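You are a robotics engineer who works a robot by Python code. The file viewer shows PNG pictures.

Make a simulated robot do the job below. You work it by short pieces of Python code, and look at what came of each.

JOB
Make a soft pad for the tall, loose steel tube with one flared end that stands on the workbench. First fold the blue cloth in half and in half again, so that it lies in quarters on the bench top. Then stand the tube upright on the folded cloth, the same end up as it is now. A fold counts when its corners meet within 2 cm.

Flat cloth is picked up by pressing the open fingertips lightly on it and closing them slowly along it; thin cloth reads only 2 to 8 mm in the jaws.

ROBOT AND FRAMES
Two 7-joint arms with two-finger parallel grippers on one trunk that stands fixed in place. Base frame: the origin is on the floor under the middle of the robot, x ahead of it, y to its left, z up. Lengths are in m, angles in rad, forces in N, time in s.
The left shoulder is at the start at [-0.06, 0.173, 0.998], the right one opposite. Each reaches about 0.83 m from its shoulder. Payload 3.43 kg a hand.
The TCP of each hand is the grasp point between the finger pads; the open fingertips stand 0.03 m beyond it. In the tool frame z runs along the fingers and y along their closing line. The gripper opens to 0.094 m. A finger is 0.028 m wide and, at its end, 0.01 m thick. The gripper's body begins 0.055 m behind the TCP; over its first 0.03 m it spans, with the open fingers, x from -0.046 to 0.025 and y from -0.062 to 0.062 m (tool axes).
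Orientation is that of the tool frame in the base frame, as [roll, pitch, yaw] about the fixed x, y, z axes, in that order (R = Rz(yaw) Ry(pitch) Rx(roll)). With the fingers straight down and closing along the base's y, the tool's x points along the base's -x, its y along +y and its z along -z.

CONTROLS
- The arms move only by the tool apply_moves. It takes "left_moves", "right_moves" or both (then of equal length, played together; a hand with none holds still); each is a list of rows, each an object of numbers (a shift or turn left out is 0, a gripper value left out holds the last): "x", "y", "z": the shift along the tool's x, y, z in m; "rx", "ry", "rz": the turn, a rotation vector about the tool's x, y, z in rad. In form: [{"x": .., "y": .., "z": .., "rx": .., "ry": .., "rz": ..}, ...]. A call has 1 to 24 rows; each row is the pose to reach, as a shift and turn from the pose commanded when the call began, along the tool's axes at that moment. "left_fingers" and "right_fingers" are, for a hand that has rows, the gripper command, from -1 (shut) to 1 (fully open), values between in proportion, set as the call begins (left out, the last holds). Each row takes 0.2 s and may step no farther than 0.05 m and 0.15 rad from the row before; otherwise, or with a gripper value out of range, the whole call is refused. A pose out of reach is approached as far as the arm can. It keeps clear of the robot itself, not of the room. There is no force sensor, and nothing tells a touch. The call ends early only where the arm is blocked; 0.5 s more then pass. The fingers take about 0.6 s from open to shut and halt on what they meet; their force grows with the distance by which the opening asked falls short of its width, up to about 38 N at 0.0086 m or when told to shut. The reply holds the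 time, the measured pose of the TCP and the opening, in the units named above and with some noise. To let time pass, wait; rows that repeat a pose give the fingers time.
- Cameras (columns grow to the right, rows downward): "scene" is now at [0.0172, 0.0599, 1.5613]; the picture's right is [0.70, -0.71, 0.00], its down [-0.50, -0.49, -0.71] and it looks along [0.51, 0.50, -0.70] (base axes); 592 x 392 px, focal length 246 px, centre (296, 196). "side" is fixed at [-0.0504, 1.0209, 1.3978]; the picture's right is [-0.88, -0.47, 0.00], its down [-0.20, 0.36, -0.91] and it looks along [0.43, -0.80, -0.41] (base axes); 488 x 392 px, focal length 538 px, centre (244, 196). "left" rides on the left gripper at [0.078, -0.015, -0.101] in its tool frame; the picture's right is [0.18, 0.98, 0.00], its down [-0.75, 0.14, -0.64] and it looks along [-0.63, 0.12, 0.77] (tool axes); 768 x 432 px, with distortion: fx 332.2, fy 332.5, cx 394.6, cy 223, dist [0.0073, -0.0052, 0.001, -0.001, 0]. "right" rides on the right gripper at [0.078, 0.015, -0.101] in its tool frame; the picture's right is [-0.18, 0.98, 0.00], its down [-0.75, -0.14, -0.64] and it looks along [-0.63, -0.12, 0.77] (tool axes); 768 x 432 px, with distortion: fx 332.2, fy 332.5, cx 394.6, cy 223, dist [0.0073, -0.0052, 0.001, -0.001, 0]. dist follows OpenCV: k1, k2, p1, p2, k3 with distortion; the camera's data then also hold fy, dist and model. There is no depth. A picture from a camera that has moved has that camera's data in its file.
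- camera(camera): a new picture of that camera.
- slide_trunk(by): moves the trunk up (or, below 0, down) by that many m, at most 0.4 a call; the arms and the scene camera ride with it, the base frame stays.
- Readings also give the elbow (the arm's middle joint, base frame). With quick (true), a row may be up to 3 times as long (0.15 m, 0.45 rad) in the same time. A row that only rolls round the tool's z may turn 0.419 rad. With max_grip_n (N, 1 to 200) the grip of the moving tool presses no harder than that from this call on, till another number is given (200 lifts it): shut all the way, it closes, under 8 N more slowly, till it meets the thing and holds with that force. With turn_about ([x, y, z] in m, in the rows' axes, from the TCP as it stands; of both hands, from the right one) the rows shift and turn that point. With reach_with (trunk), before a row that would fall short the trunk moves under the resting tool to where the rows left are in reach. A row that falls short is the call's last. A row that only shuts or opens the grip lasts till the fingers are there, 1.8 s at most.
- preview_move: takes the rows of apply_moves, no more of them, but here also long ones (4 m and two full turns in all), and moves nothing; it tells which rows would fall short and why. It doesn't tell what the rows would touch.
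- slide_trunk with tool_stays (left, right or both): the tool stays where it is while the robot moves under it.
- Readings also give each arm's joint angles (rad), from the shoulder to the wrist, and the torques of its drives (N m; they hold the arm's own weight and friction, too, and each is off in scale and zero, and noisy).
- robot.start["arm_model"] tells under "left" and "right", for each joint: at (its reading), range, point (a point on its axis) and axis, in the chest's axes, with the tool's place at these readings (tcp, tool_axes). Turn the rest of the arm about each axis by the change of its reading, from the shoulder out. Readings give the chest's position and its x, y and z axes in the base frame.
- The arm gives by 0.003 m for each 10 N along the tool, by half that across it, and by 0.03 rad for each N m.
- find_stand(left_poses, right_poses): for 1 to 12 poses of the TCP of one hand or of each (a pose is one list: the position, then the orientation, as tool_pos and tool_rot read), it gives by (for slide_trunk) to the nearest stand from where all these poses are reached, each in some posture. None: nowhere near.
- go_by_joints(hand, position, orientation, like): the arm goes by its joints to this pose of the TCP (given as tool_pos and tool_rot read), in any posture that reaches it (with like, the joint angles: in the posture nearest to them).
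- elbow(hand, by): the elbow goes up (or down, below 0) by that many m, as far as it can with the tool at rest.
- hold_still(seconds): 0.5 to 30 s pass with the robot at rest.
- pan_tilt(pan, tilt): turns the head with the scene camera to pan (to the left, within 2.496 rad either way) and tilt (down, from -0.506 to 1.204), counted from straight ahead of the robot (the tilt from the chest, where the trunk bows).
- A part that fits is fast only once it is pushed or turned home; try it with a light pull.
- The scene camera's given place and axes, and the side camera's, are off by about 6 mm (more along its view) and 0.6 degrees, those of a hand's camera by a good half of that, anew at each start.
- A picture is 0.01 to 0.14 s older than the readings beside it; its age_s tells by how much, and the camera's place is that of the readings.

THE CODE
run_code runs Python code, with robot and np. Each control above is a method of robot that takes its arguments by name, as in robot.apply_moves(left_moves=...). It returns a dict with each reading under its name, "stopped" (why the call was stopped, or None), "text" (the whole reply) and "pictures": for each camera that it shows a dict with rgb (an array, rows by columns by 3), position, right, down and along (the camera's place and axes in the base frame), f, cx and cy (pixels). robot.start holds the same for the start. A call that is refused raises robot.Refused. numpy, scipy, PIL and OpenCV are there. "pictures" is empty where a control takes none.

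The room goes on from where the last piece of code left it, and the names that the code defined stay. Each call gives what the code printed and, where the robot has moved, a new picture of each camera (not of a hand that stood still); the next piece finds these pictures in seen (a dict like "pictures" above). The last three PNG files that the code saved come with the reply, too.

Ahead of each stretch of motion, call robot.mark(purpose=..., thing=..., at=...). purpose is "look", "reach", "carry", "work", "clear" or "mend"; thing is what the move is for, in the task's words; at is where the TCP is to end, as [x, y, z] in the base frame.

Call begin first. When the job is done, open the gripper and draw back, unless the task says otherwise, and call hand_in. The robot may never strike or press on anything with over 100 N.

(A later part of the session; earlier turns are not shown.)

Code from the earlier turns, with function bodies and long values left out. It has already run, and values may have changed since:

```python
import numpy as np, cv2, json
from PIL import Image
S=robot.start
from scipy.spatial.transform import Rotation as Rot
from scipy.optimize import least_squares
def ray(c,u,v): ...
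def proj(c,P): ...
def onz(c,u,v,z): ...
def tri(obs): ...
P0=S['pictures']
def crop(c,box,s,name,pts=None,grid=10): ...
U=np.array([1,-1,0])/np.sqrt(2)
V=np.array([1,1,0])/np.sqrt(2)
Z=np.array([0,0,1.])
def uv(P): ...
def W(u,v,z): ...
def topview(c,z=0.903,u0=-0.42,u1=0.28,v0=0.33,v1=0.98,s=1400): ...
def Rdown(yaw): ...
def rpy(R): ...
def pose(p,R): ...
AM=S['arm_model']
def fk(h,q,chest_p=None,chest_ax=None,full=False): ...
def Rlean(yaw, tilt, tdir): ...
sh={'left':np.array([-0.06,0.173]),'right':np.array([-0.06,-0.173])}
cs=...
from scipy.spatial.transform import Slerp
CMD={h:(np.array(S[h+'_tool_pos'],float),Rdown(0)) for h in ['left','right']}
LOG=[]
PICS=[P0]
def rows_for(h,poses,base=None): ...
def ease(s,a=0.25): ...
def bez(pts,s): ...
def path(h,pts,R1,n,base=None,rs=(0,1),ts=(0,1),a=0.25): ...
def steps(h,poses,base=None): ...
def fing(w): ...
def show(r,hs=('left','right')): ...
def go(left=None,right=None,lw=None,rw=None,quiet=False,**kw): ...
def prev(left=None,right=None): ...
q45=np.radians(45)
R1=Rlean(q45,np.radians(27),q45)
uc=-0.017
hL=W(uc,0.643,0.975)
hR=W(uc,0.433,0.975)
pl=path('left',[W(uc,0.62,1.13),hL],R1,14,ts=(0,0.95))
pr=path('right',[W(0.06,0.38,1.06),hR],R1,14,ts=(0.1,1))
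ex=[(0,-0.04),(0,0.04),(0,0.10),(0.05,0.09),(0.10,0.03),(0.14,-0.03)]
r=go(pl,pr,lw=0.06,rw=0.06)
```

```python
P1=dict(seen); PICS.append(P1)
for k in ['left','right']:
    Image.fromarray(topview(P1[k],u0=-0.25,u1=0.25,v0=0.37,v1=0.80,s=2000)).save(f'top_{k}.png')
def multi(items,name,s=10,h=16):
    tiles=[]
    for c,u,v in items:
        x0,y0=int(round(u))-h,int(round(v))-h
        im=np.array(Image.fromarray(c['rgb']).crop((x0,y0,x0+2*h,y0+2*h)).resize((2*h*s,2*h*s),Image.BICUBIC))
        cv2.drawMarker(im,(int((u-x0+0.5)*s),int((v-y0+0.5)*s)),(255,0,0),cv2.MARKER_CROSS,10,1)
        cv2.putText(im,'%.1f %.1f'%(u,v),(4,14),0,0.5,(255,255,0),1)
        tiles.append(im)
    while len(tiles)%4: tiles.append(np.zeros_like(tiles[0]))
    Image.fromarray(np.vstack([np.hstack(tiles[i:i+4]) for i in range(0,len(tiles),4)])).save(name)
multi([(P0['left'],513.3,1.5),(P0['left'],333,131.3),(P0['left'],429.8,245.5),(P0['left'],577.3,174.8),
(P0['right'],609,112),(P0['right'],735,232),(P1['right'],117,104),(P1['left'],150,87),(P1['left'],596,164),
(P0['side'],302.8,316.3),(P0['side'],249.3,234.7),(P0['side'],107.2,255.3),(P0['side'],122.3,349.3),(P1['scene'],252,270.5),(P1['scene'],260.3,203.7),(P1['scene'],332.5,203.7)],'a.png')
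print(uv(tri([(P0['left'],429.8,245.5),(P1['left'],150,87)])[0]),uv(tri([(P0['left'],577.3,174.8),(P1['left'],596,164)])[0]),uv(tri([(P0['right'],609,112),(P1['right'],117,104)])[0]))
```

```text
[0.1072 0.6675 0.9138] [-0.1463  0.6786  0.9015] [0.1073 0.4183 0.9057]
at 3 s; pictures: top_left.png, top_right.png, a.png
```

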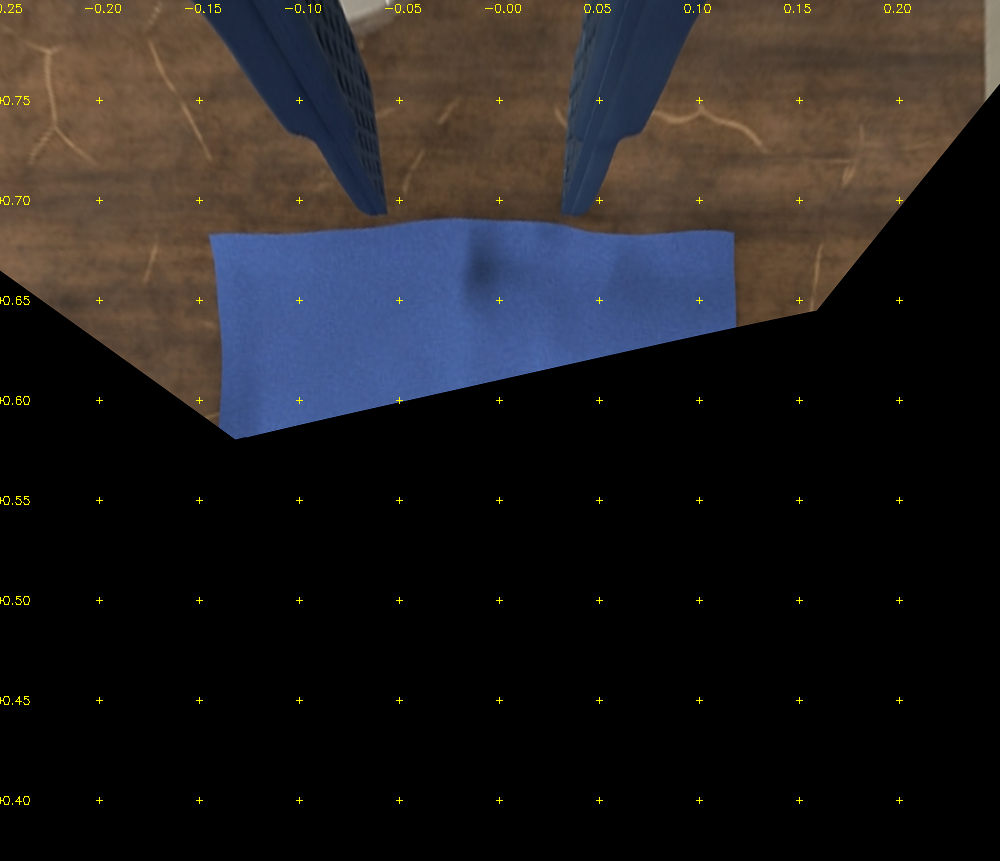

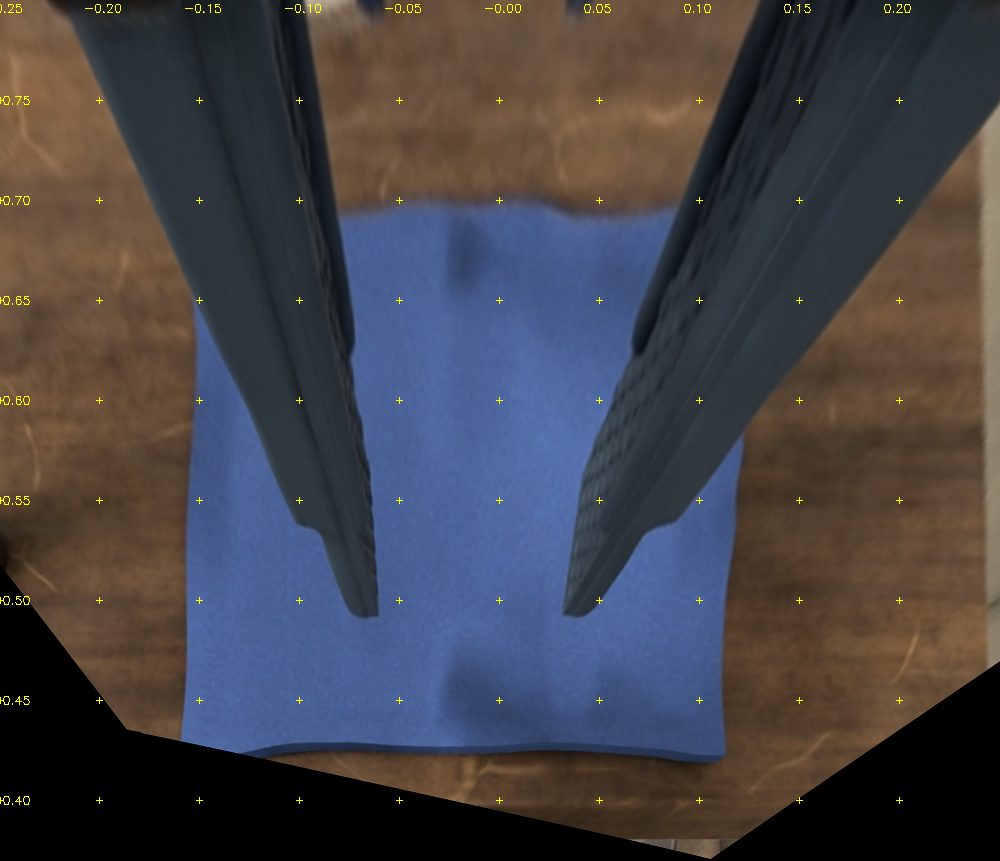

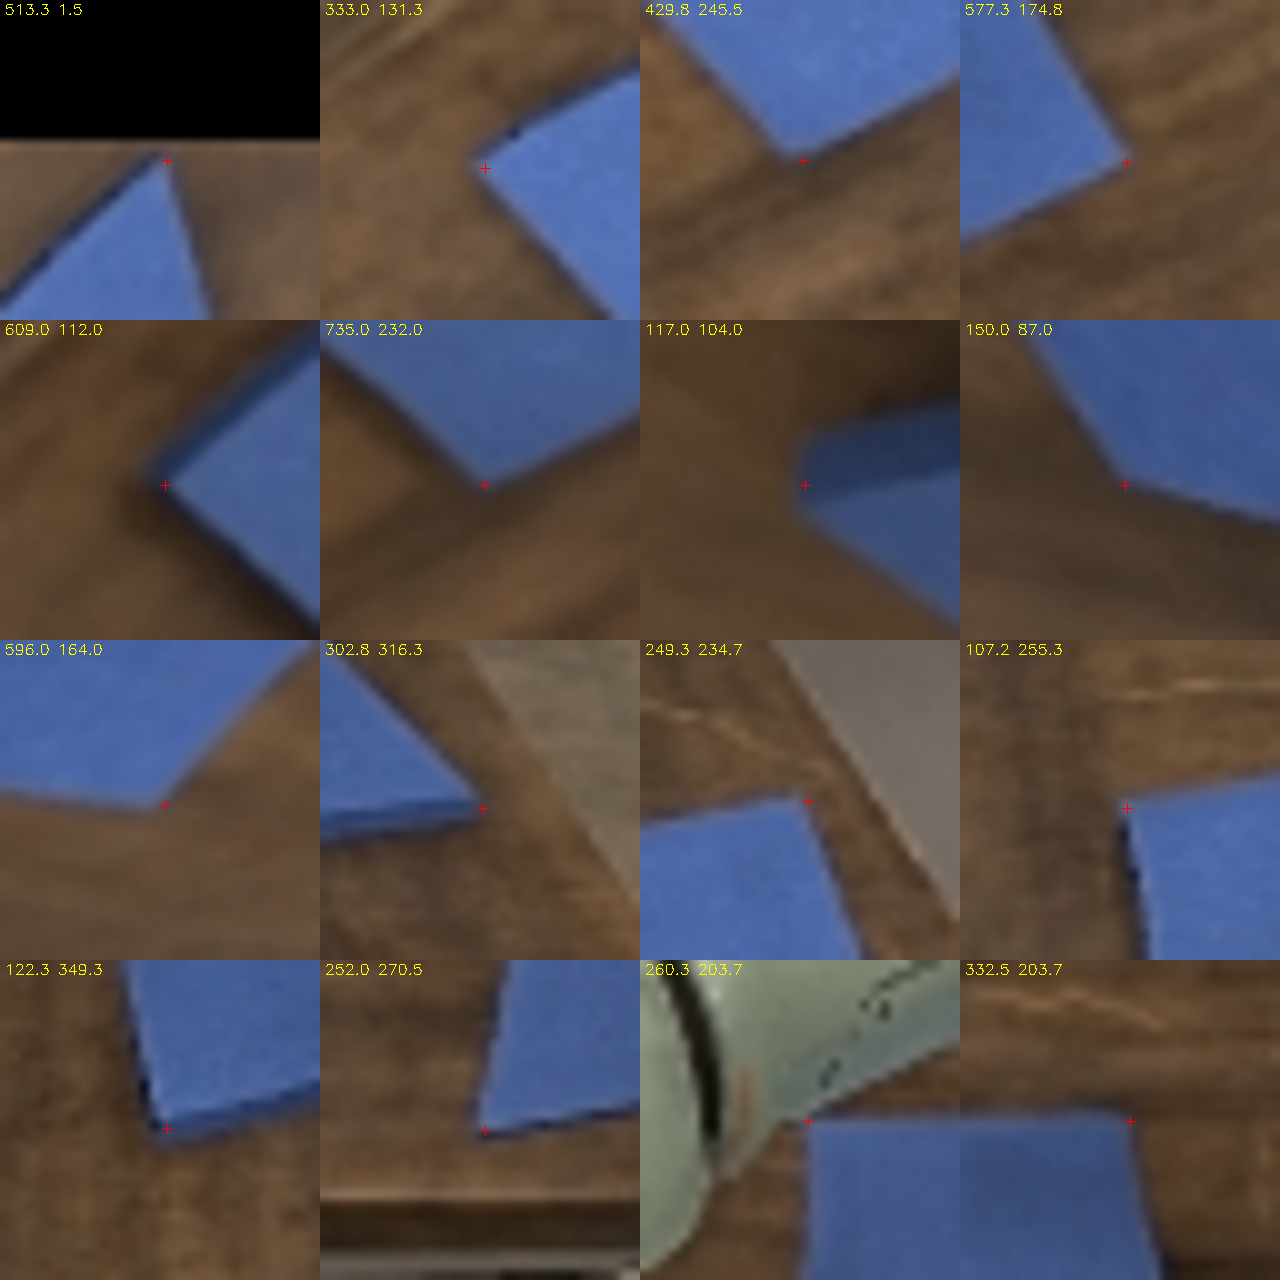

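```python
def toolpose(r,h): return np.array(r[h+'_tool_pos']),Rot.from_euler('xyz',r[h+'_tool_rot']).as_matrix()
def tips(r,h,w=None):
    p,R=toolpose(r,h); w=r[h+'_gripper_width'] if w is None else w
    return np.array([p+R@np.array([x,s*(w/2+d),0.03]) for s in (-1,1) for d in (0,0.01) for x in (0.014,-0.014)])
r1=LOG[-1]
crop(P1['left'],(250,100,520,230),5,'a.png',proj(P1['left'],tips(r1,'left')))
crop(P1['right'],(270,100,540,230),5,'b.png',proj(P1['right'],tips(r1,'right')))
crop(P1['side'],(100,200,300,300),7,'c.png',proj(P1['side'],np.vstack([tips(r1,'right'),tips(r1,'left')])))
```

```text
at 3 s; pictures: a.png, b.png, c.png
```

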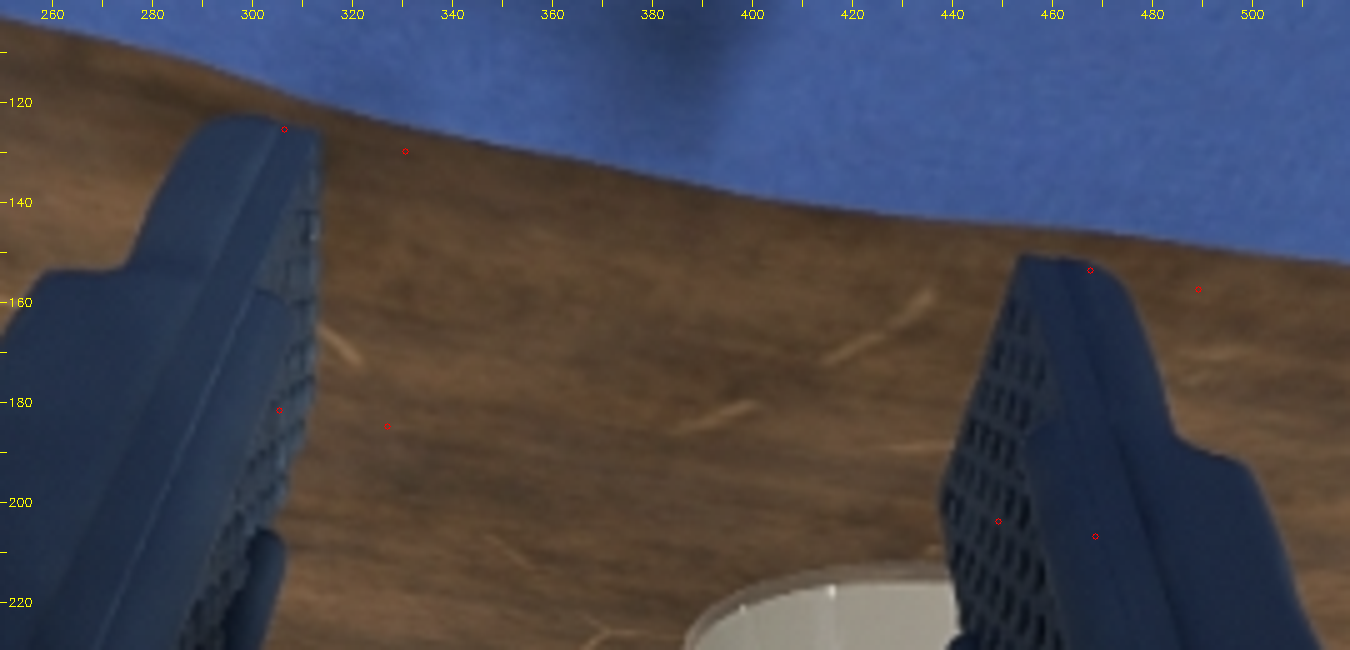

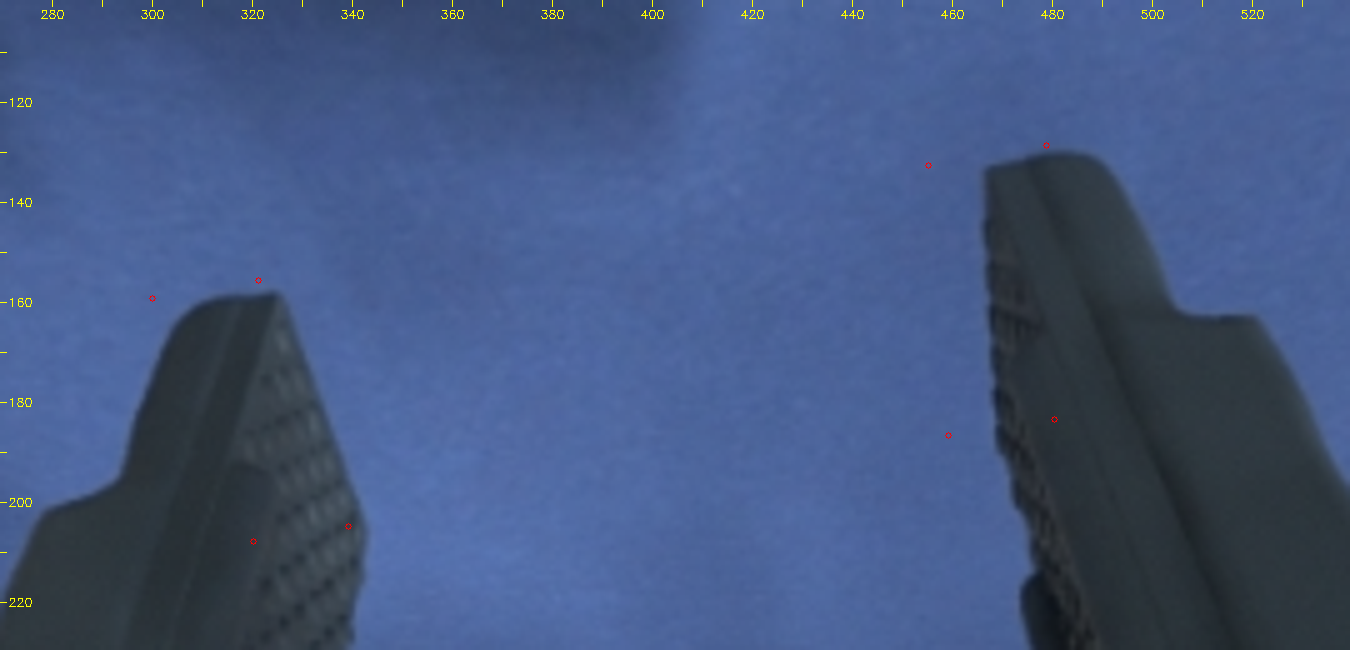

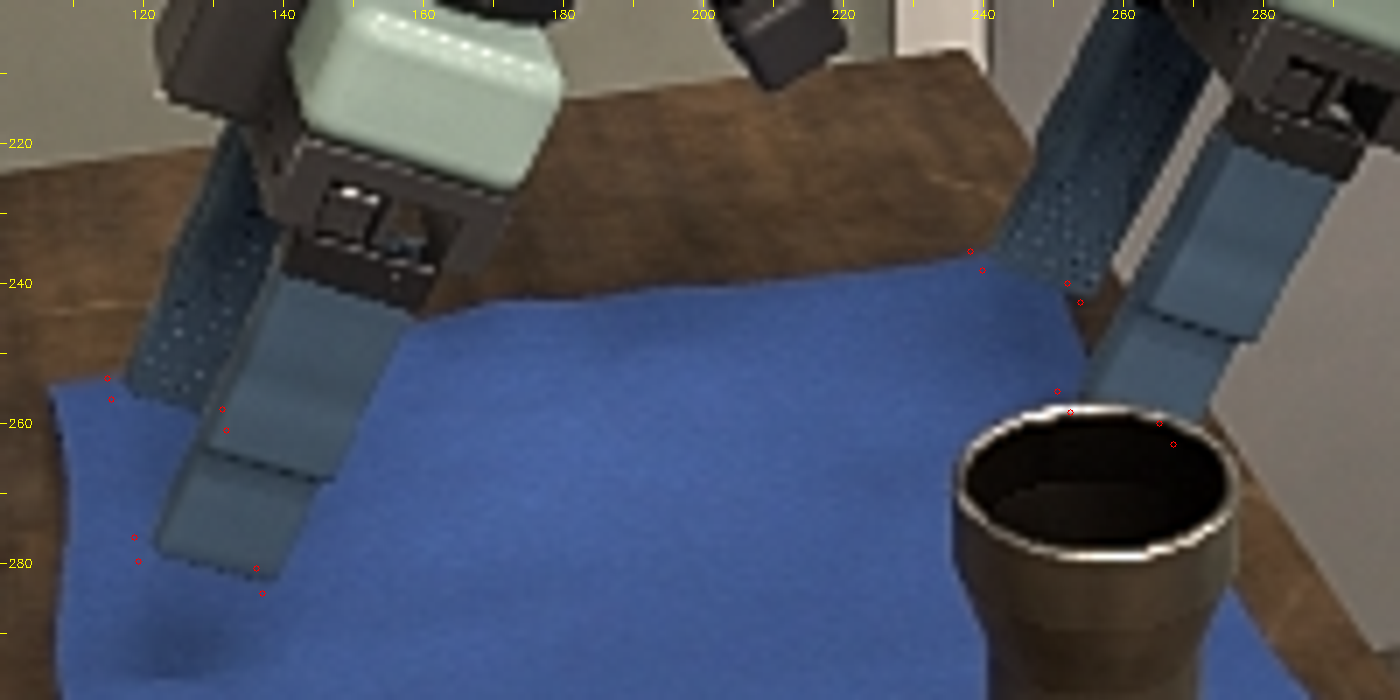

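```python
CAL={k:np.zeros(6) for k in ['left','right','side','scene']}
def cal(c,name,x=None):
    x=CAL[name] if x is None else x
    M=np.stack([c['right'],c['down'],c['along']],1); Uu,_,Vt=np.linalg.svd(M); M=Uu@Vt
    d=dict(c); d['position']=np.array(c['position'])+M@x[:3]
    M2=M@Rot.from_rotvec(x[3:]).as_matrix(); d['right'],d['down'],d['along']=M2.T
    return d
def tp(r,h,x,y,z=0.03):
    p,R=toolpose(r,h); return p+R@np.array([x,y,z])
# known points: (pictures, camera, point, pixel, sigma)
known=[(P1,'left',tp(r1,'left',0.014,-0.03),(314,126),1.5),(P1,'left',tp(r1,'left',0.014,0.03),(453.6,150.5),1.5),
(P0,'left',tp(S,'left',0.014,-0.047),(273,118.5),2),(P0,'left',tp(S,'left',0.014,0.047),(490.5,157.5),2),
(P1,'left',tp(r1,'left',-0.014,0.03),(437.6,200),3),
(P1,'right',tp(r1,'right',0.014,-0.03),(325.3,157.8),1.5),(P1,'right',tp(r1,'right',0.014,0.03),(466.5,133),1.5),
(P0,'right',tp(S,'right',0.014,-0.047),(289,164.5),2),(P0,'right',tp(S,'right',0.014,0.047),(508,127.5),2),
(P1,'right',tp(r1,'right',-0.014,-0.03),(343,206),3),
(P1,'side',tp(r1,'left',-0.014,-0.03),(117.3,255.3),1),(P1,'side',tp(r1,'right',-0.014,-0.03),(241.3,236),1),(P1,'side',tp(r1,'right',0.014,-0.03),(255.7,242.2),1),
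(P1,'side',tp(r1,'left',0.014,0.037),(138.7,282.7),1.2),(P1,'side',tp(r1,'left',-0.014,0.037),(121.5,278.3),1.2)]
corn={'A':[(P0,'left',513,0.7),(P0,'side',302.3,315.3),(P1,'scene',251.5,270.3)],
'B':[(P0,'left',331.8,130.7),(P0,'right',609,112),(P1,'right',116.5,106.5),(P0,'side',248.7,234),(P0,'scene',341.8,269.6)],
'C':[(P0,'left',428.8,245.5),(P0,'right',735,232.7),(P1,'left',150,87),(P0,'side',106.6,254.7),(P1,'scene',332.2,202.8)],
'D':[(P0,'left',577.6,174.2),(P1,'left',595.2,165.2),(P0,'side',121.5,349),(P0,'scene',260.2,203.2)]}
names=['left','right','side','scene']
def bundle(plane_matches=()):
    def res(x):
        cx={n:x[6*i:6*i+6] for i,n in enumerate(names)}; out=[]; cache={}
        def C(P,n):
            k=(id(P),n)
            if k not in cache: cache[k]=cal(P[n],n,cx[n])
            return cache[k]
        for n in names:
            f=0.6 if n in('left','right') else 1
            out+=list(cx[n][:3]/(np.array([0.006,0.006,0.009])*f))+list(cx[n][3:]/(0.0105*f))
        for P,n,X,px,s in known: out+=list((proj(C(P,n),X)-px)/s)
        zt=x[24]
        for j,(k,o) in enumerate(corn.items()):
            X=x[25+3*j:28+3*j]; out.append((X[2]-zt-0.004)/0.001)
            for P,n,u,v in o: out+=list((proj(C(P,n),X)-(u,v))/(0.6 if n in('side','scene') else 1.2))
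        for (Pa,na,pa),(Pb,nb,pb) in plane_matches:
            X=onz(C(Pa,na),*pa,zt); out+=list((proj(C(Pb,nb),X)-pb)/1.5)
        return np.array(out)
    x0=np.r_[np.concatenate([CAL[n] for n in names]),0.9,0.183,0.398,0.903,0.368,0.2145,0.903,0.557,0.4,0.903,0.372,0.585,0.903]
    s=least_squares(res,x0,x_scale=0.003,loss='soft_l1')
    for i,n in enumerate(names): CAL[n]=s.x[6*i:6*i+6]; print(n,CAL[n])
    cov=np.linalg.inv(s.jac.T@s.jac)
    print('table',s.x[24],'+-',np.sqrt(cov[24,24]),'rms',np.sqrt(np.mean(s.fun**2)))
    for j,k in enumerate(corn): print(k,uv(s.x[25+3*j:28+3*j]))
    return s
s=bundle(); ZT=s.x[24]
def raw_top(c,z,u0,u1,v0,v1,sc):
    us=np.arange(u0,u1,1/sc); vs=np.arange(v1,v0,-1/sc); uu,vv=np.meshgrid(us,vs)
    px=proj(c,uu.reshape(-1,1)*U+vv.reshape(-1,1)*V+z*Z).reshape(uu.shape+(2,)).astype('f4')
    ok=(px[...,0]>1)&(px[...,1]>1)&(px[...,0]<c['rgb'].shape[1]-2)&(px[...,1]<c['rgb'].shape[0]-2)
    return cv2.remap(c['rgb'],px[...,0],px[...,1],cv2.INTER_CUBIC),ok,us,vs
def plane_match(a,b,thr=0.75):
    ca,cb=cal(a[0][a[1]],a[1]),cal(b[0][b[1]],b[1]); box=(-0.33,0.24,0.39,0.88,1000)
    ia,oa,us,vs=raw_top(ca,ZT,*box); ib,ob,_,_=raw_top(cb,ZT,*box)
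    def wood(i): i=i.astype(int); return (i[...,0]>i[...,2]+12)
    oa&=wood(ia); ob&=wood(ib)
    f=lambda i:(lambda g:cv2.GaussianBlur(g,(0,0),1.2)-cv2.GaussianBlur(g,(0,0),5))(i[...,0].astype('f4'))
    ga,gb=f(ia),f(ib); out=[]; H=16;D=7
    for y in range(H+D,len(vs)-H-D,16):
        for x in range(H+D,len(us)-H-D,16):
            if oa[y-H:y+H,x-H:x+H].mean()<1 or ob[y-H:y+H,x-H:x+H].mean()<1: continue
            m=cv2.matchTemplate(gb[y-H-D:y+H+D,x-H-D:x+H+D],ga[y-H:y+H,x-H:x+H],cv2.TM_CCOEFF_NORMED)
            j,i=np.unravel_index(m.argmax(),m.shape)
            if m[j,i]<thr or i in(0,2*D) or j in(0,2*D): continue
            cx_=2*m[j,i]-m[j,i-1]-m[j,i+1]; cy_=2*m[j,i]-m[j-1,i]-m[j+1,i]
            if min(cx_,cy_)<0.03: continue
            dx=i-D+0.5*(m[j,i+1]-m[j,i-1])/cx_; dy=j-D+0.5*(m[j+1,i]-m[j-1,i])/cy_
            out.append(((a[0],a[1],proj(ca,W(us[x],vs[y],ZT))),(b[0],b[1],proj(cb,W(us[x]+dx/1000,vs[y]-dy/1000,ZT)))))
    return out
pm=[]
for a,b in [((P1,'left'),(P0,'left')),((P1,'right'),(P0,'right')),((P1,'right'),(P0,'left')),((P0,'right'),(P0,'left')),((P0,'left'),(P0,'side')),((P1,'left'),(P0,'side')),((P0,'right'),(P0,'side')),((P1,'left'),(P0,'right')),((P0,'left'),(P1,'scene'))]:
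    m=plane_match(a,b); print(a[1],b[1],len(m)); pm+=m[::max(1,len(m)//12)]
s=bundle(pm); ZT=s.x[24]
```

```text
left [ 0.0056  0.0006 -0.0001 -0.0097  0.0073 -0.0004]
right [-0.0039 -0.0008  0.0011  0.0004  0.0075  0.009 ]
side [-0.0019 -0.0021 -0.0022 -0.0036 -0.0013  0.0001]
scene [ 0.     -0.0022  0.0078  0.0003 -0.0001 -0.0067]
table 0.9010546713223371 +- 0.0010354513346596316 rms 0.6588834678874935
A [-0.154   0.4161  0.9046]
B [0.1082 0.4188 0.9054]
C [0.1092 0.6846 0.9048]
D [-0.1533  0.6818  0.9054]
left left 116
right right 8
right left 132
right left 31
left side 161
left side 74
right side 33
left right 43
left scene 86
left [ 0.0057  0.0022 -0.0023 -0.0058  0.007   0.0013]
right [-0.0039 -0.0012  0.0002 -0.0014  0.0059  0.0082]
side [-0.0034  0.0004 -0.0042 -0.0006  0.0017  0.0014]
scene [-0.0003 -0.0021  0.0057  0.0004 -0.0001 -0.0048]
table 0.9001753555907016 +- 0.0005810172051009995 rms 0.44947661249341947
A [-0.1554  0.4157  0.9042]
B [0.1081 0.4177 0.9055]
C [0.1099 0.6838 0.905 ]
D [-0.1546  0.6816  0.9057]
at 3 s; pictures: none, as the robot has not moved
```

```python
def avg(n=6):
    rs=[robot.camera(camera='scene') for _ in range(n)]
    out={}
    for h in ['left','right']:
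        if h+'_tool_pos' not in rs[0]: print(rs[0].keys()); return None
        ps=np.array([x[h+'_tool_pos'] for x in rs]); Rm=Rot.from_euler('xyz',[x[h+'_tool_rot'] for x in rs]).mean().as_matrix()
        out[h]=(ps.mean(0),Rm,np.mean([x[h+'_joint torques'] for x in rs],0))
        print(h,'mean',uv(ps.mean(0)),'err mm',np.round(uv(ps.mean(0)-CMD[h][0])*1000,1),'sd',np.round(ps.std(0)*1000,2),'rot',np.round(uv(Rot.from_matrix(Rm@CMD[h][1].T).as_rotvec()),4),'w',np.round(np.mean([x[h+'_gripper_width'] for x in rs]),4),'tau',np.round(out[h][2],2))
    return out
a0=avg()
```

```text
dict_keys(['stopped', 'text', 'taken', 'pictures'])
at 3 s; pictures: none, as the robot has not moved
```

```python
gL=W(-0.0228,0.648,0.9345); gR=W(-0.0232,0.440,0.934)
r=go(path('left',[gL+Z*0.02,gL],R1,6,a=0.4),path('right',[gR+Z*0.02,gR],R1,6,a=0.4))
```

```text
t 4.9 stopped None
left uv [-0.0236  0.6486  0.9361] err mm [-0.8  0.6  1.6] rot err [-0.     0.001  0.002] w 0.06 elbow [-0.189   0.3224  1.2133]
   q [0.808, 0.407, 0.616, 1.461, -0.984, 0.824, 0.918] tau [-2.03, -13.77, 2.45, -5.0, -0.22, -0.07, 0.05]
right uv [-0.0238  0.44    0.9368] err mm [-0.6  0.   2.8] rot err [ 0.005  0.003 -0.   ] w 0.0598 elbow [0.0923 0.0826 1.2037]
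   q [-0.983, 0.944, 0.112, 1.307, -0.728, 0.757, 0.648] tau [-4.93, -14.63, 1.84, -3.83, -0.1, -0.12, 0.02]
at 5 s; pictures: scene, right, left, side
```

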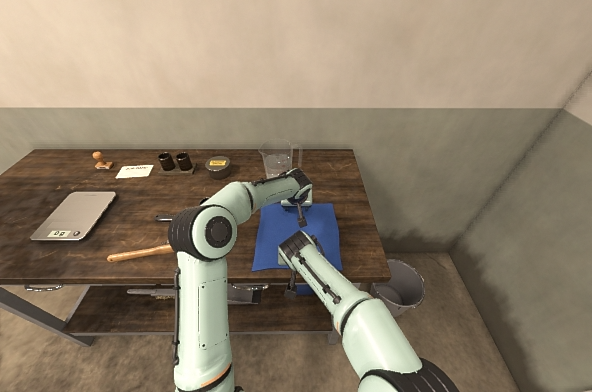

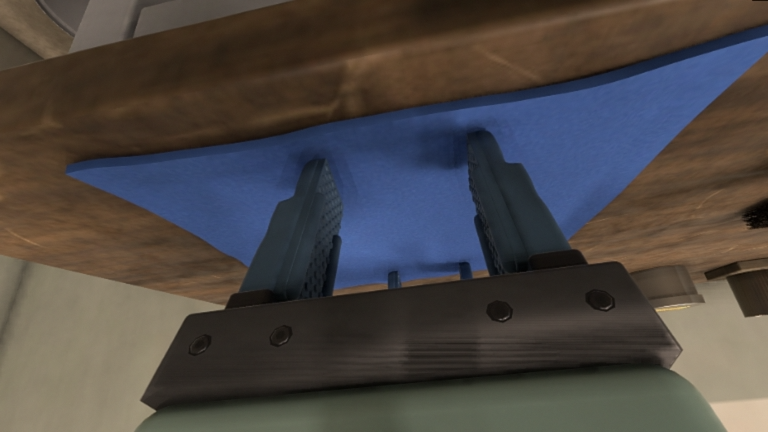

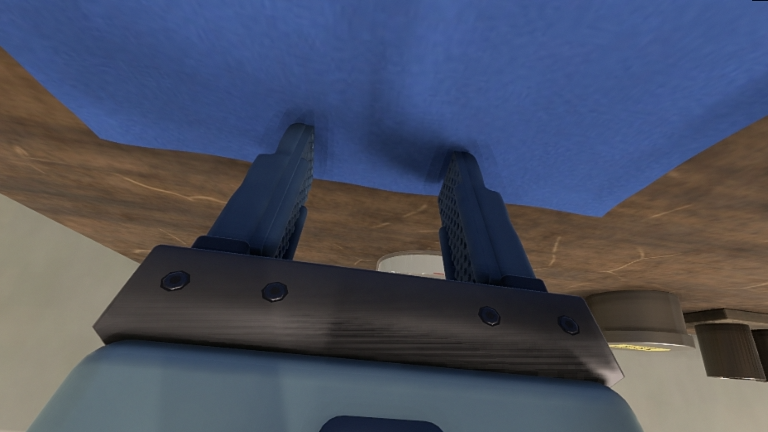

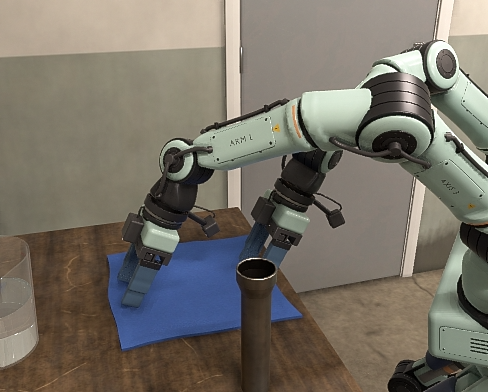

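```python
P2=dict(seen); PICS.append(P2)
robot.mark(purpose='work',thing='blue cloth',at=[float(x) for x in gL])
gL2=gL-Z*0.0008; gR2=gR-Z*0.0008
r=go([(gL2,R1)]*8,[(gR2,R1)]*8,lw=0,rw=0,max_grip_n=6)
```

```text
t 10.3 stopped None
left uv [-0.0228  0.6471  0.9372] err mm [ 0.  -0.9  3.5] rot err [ 0.003 -0.001  0.   ] w 0.0095 elbow [-0.1877  0.3242  1.2126]
   q [0.806, 0.403, 0.611, 1.466, -0.984, 0.817, 0.92] tau [-1.99, -12.8, 2.21, -4.92, -0.22, 0.04, 0.01]
right uv [-0.0228  0.4395  0.9359] err mm [ 0.4 -0.5  2.7] rot err [ 0.003 -0.002  0.001] w 0.0096 elbow [0.0923 0.0826 1.2037]
   q [-0.983, 0.946, 0.112, 1.304, -0.726, 0.766, 0.641] tau [-4.52, -13.83, 2.1, -4.54, 0.05, 0.03, 0.0]
at 10 s; pictures: scene, right, left, side
```

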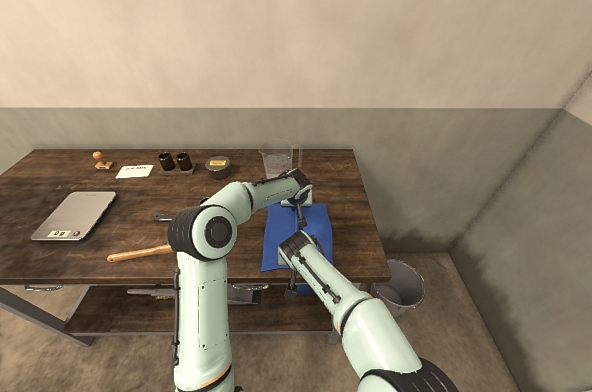

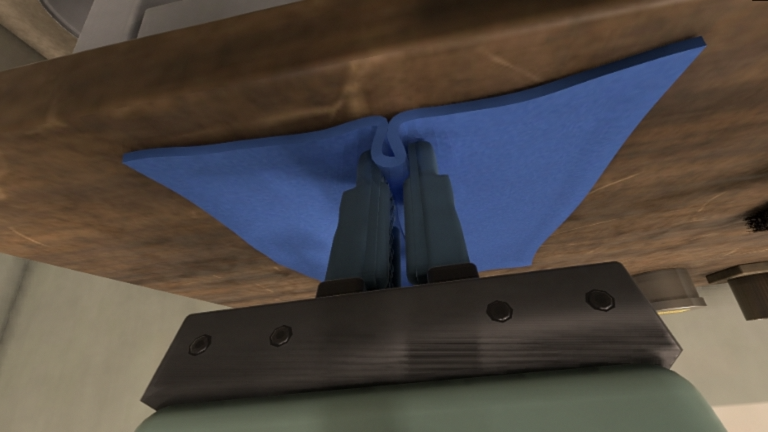

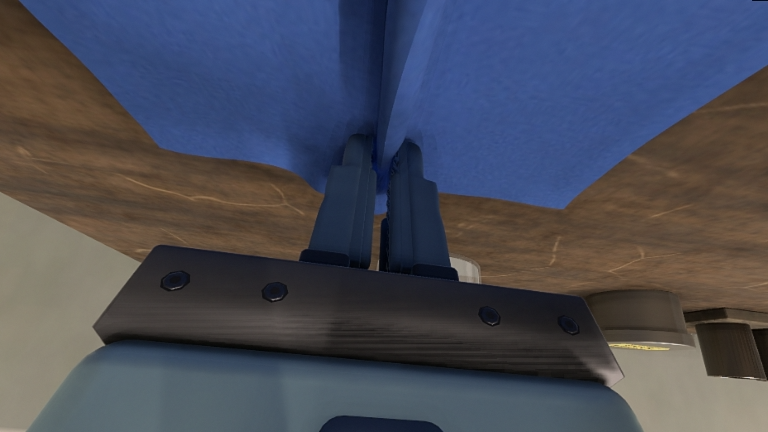

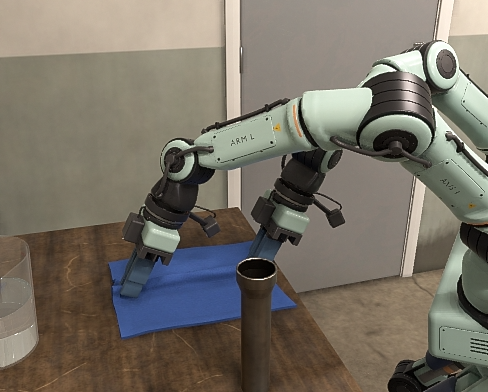

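```python
P3=dict(seen); PICS.append(P3)
def Cc(P,n): return cal(P[n],n)
multi([(P3['right'],704,46),(P3['right'],122,161),(P3['left'],159,148),(P3['left'],564,209)],'a.png')
for k,n,u,v in [('A','right',705,45),('B','right',122,162),('C','left',159,148),('D','left',564,209),('D','right',533,264),('A','side',297.5,304.5),('D','side',121,336),('C','side',109.5,263.5)]:
    print(k,n,uv(onz(Cc(P3,n),u,v,0.905)))
Image.fromarray(topview(Cc(P3,'side'),z=0.905,u0=-0.25,u1=0.25,v0=0.37,v1=0.75,s=2000)).save('b.png')
crop(P3['right'],(300,80,480,220),6,'c.png')
```

```text
A right [-0.1291  0.415   0.905 ]
B right [0.0821 0.4183 0.905 ]
C left [0.0835 0.6827 0.905 ]
D left [-0.1309  0.6803  0.905 ]
D right [-0.1316  0.6776  0.905 ]
A side [-0.1291  0.4129  0.905 ]
D side [-0.1258  0.6793  0.905 ]
C side [0.0775 0.6806 0.905 ]
at 10 s; pictures: a.png, b.png, c.png
```

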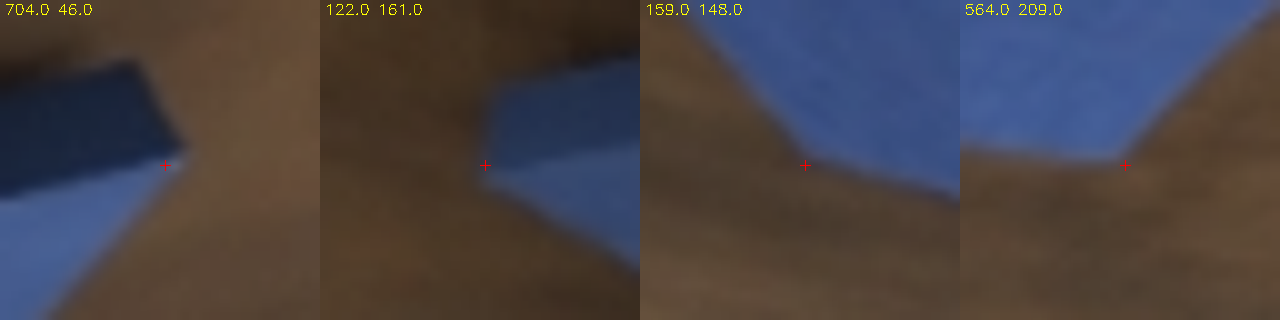

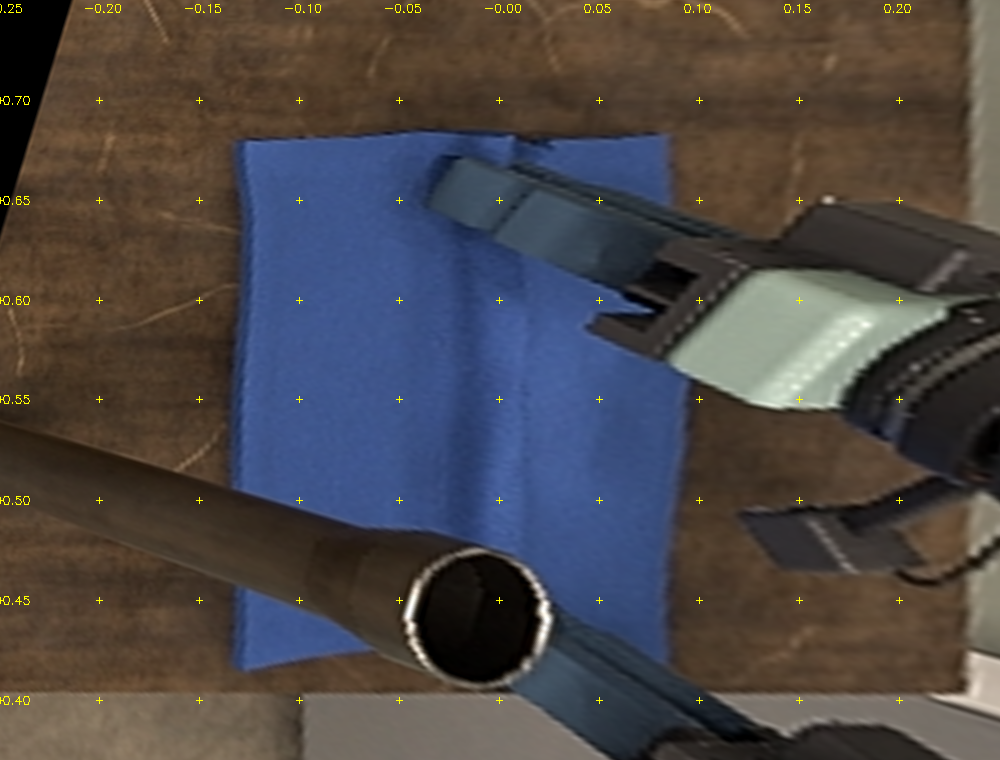

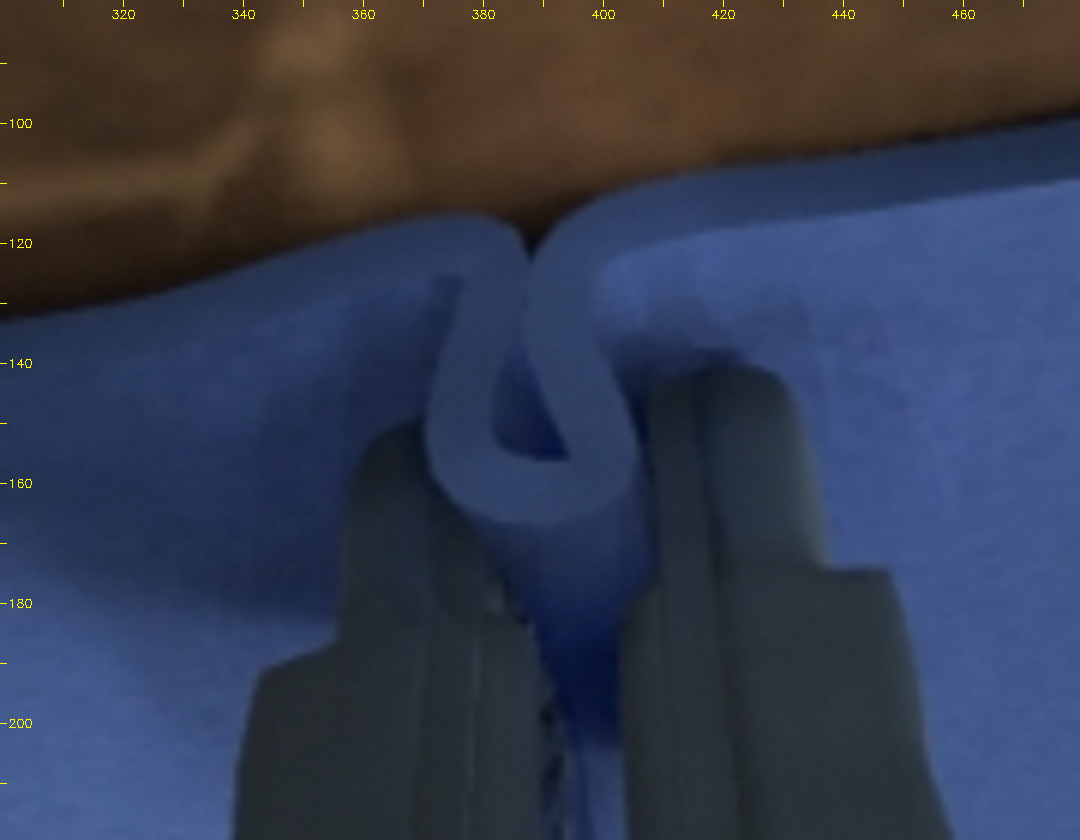

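```python
d=W(-0.015,0,0.128)
tL=gL+d; tR=gR+d
pl=path('left',[gL+Z*0.08,tL],R1,10,a=0.35); pr=path('right',[gR+Z*0.08,tR],R1,10,a=0.35)
x=prev(pl,pr)
if x.get('every row is in reach') is not None or 'every row is in reach' in x['text']:
    robot.mark(purpose='work',thing='blue cloth',at=[float(x) for x in tL])
    r=go(pl,pr,lw=0,rw=0,max_grip_n=15)
```

```text
every row is in reach
t 12.7 stopped None
left uv [-0.038   0.6489  1.0617] err mm [-0.2  0.9 -0.8] rot err [ 0.003 -0.003 -0.   ] w 0.0069 elbow [-0.1926  0.2943  1.2404]
   q [0.836, 0.293, 0.719, 1.223, -0.798, 1.101, 0.674] tau [-2.2, -14.32, 2.85, -6.38, -0.3, -0.62, 0.0]
right uv [-0.0378  0.44    1.0608] err mm [ 0.4 -0.  -1.2] rot err [ 0.003 -0.002  0.001] w 0.0087 elbow [0.0776 0.0702 1.2218]
   q [-1.054, 0.906, 0.183, 0.981, -0.63, 1.122, 0.496] tau [-5.48, -15.63, 2.36, -6.07, -0.12, -0.34, -0.03]
at 13 s; pictures: scene, right, left, side
```

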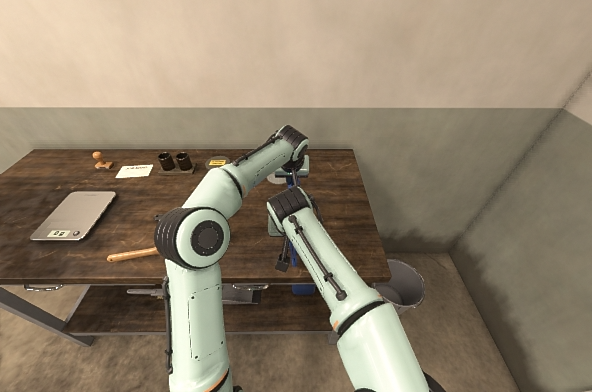

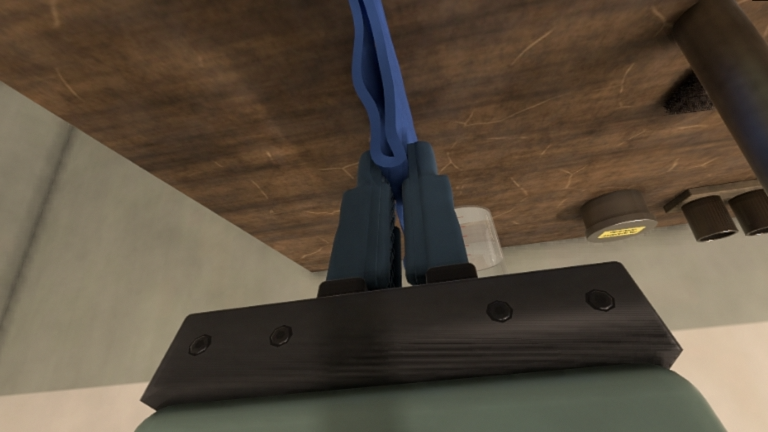

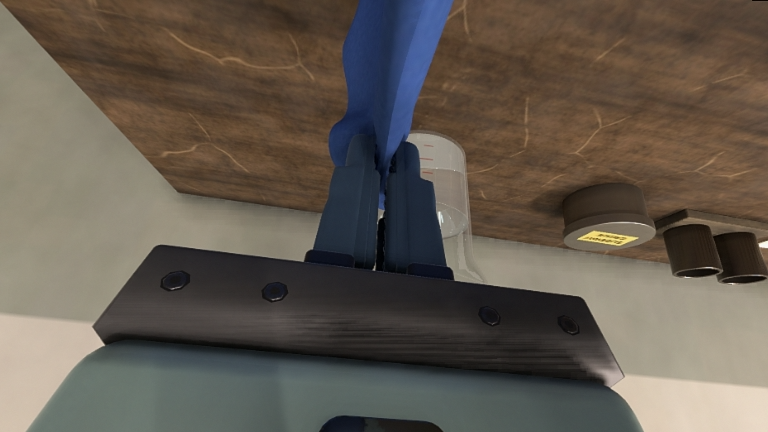

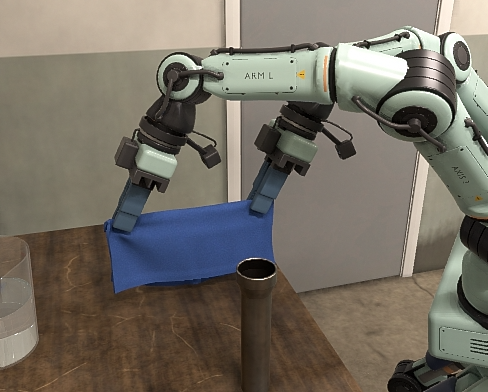

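```python
P4=dict(seen); PICS.append(P4)
crop(P4['side'],(90,180,300,310),6,'a.png')
def onu(c,a,b,u):
    o,d=ray(c,a,b); return o+d*(u-o@U)/(d@U)
def onv(c,a,b,v):
    o,d=ray(c,a,b); return o+d*(v-o@V)/(d@V)
for a,b in [(115,292.5),(150,284),(190,281),(230,277),(107,222)]:
    print(uv(onu(Cc(P4,'side'),a,b,-0.042)))
```

```text
[-0.042   0.6791  0.9231]
[-0.042   0.6252  0.9281]
[-0.042   0.5622  0.9215]
[-0.042   0.4962  0.9165]
[-0.042   0.6785  1.0444]
at 13 s; pictures: a.png
```

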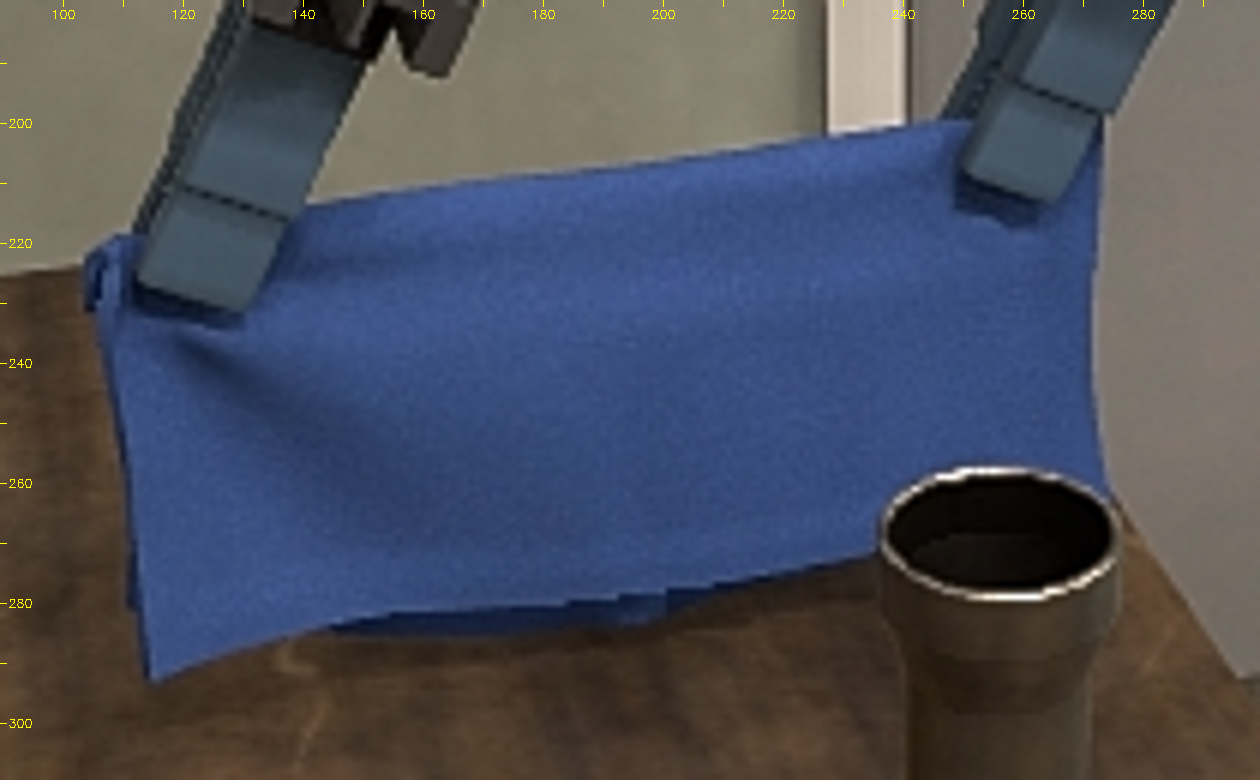

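```python
d1=W(0.08,0,-0.041); d2=W(0.134,0,-0.114)
pl=path('left',[tL+d1,tL+d2],R1,14,a=0.3); pr=path('right',[tR+d1,tR+d2],R1,14,a=0.3)
x=prev(pl,pr)
if 'every row is in reach' in x['text']:
    robot.mark(purpose='work',thing='blue cloth',at=[float(x) for x in tL+d2])
    r=go(pl,pr)
```

```text
every row is in reach
t 18.3 stopped None
left uv [0.0974 0.6481 0.9481] err mm [ 1.2  0.1 -0.4] rot err [ 0.005 -0.003 -0.   ] w 0.0069 elbow [-0.1199  0.3547  1.173 ]
   q [0.496, 0.618, 0.63, 1.164, -1.133, 1.079, 1.047] tau [-4.45, -15.95, 3.61, -5.71, -0.59, -0.45, 0.03]
right uv [0.0952 0.4397 0.947 ] err mm [-0.6 -0.3 -1. ] rot err [ 0.003 -0.002  0.001] w 0.0087 elbow [0.1588 0.0641 1.2092]
   q [-0.766, 0.827, 0.134, 1.347, -0.661, 0.744, 0.387] tau [-5.28, -15.2, 3.22, -5.93, -0.09, -0.44, -0.01]
at 18 s; pictures: scene, right, left, side
```

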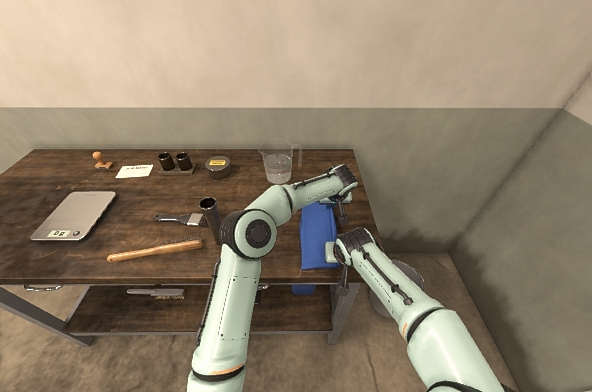

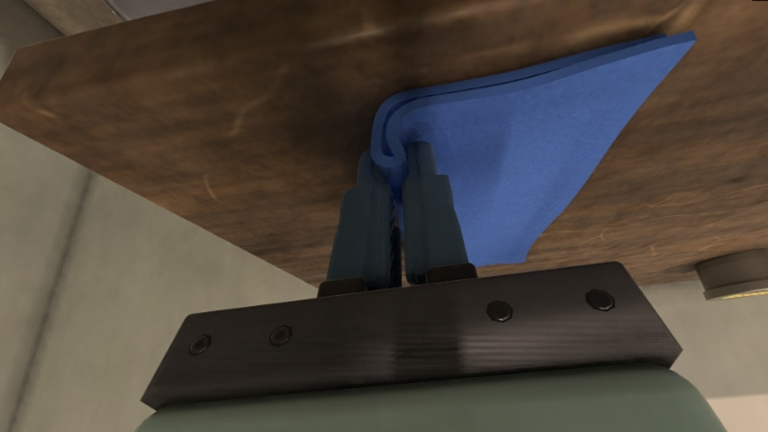

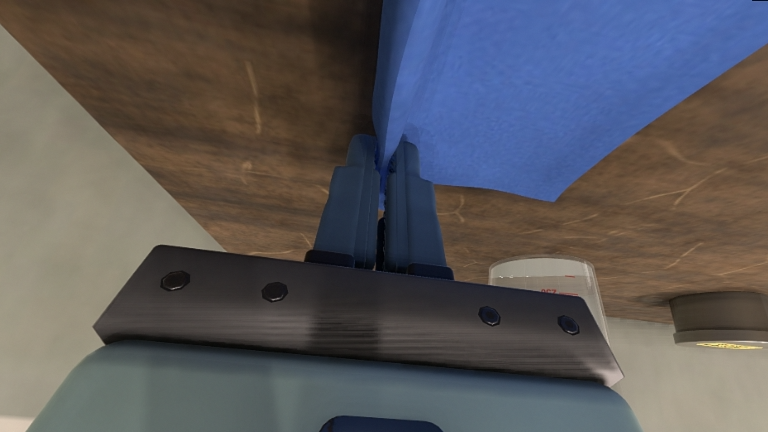

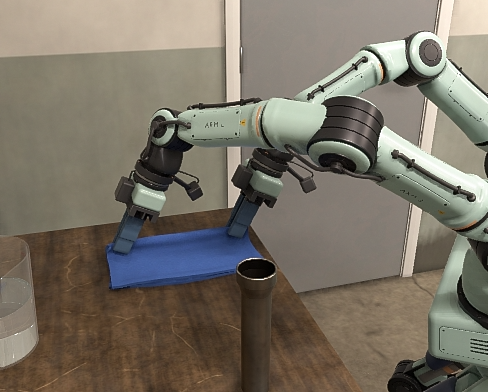

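```python
P5=dict(seen); PICS.append(P5)
eL,eR=CMD['left'][0].copy(),CMD['right'][0].copy()
robot.mark(purpose='clear',thing='blue cloth',at=[float(x) for x in eL+W(0.005,0,0.05)])
ds=[W(0.002,0,0),W(0.006,0,0),W(0.009,0,0.002),W(0.010,0,0.012),W(0.009,0,0.028),W(0.007,0,0.043),W(0.005,0,0.05)]
r=go([(eL+d,R1) for d in ds],[(eR+d,R1) for d in ds],lw=0.06,rw=0.06)
```

```text
t 20.1 stopped None
left uv [0.1022 0.6457 0.9984] err mm [ 1.  -2.3 -0.1] rot err [ 0.003 -0.005 -0.002] w 0.0599 elbow [-0.1126  0.3435  1.1791]
   q [0.438, 0.593, 0.637, 1.047, -1.086, 1.19, 0.965] tau [-4.11, -16.44, 3.79, -5.41, -0.42, -0.29, 0.06]
right uv [0.1005 0.4389 0.9981] err mm [-0.3 -1.1  0.1] rot err [ 0.003 -0.002  0.001] w 0.0596 elbow [0.1593 0.0579 1.2221]
   q [-0.771, 0.784, 0.168, 1.262, -0.618, 0.869, 0.326] tau [-5.96, -15.47, 3.44, -6.14, -0.09, -0.4, -0.01]
at 20 s; pictures: scene, right, left, side
```

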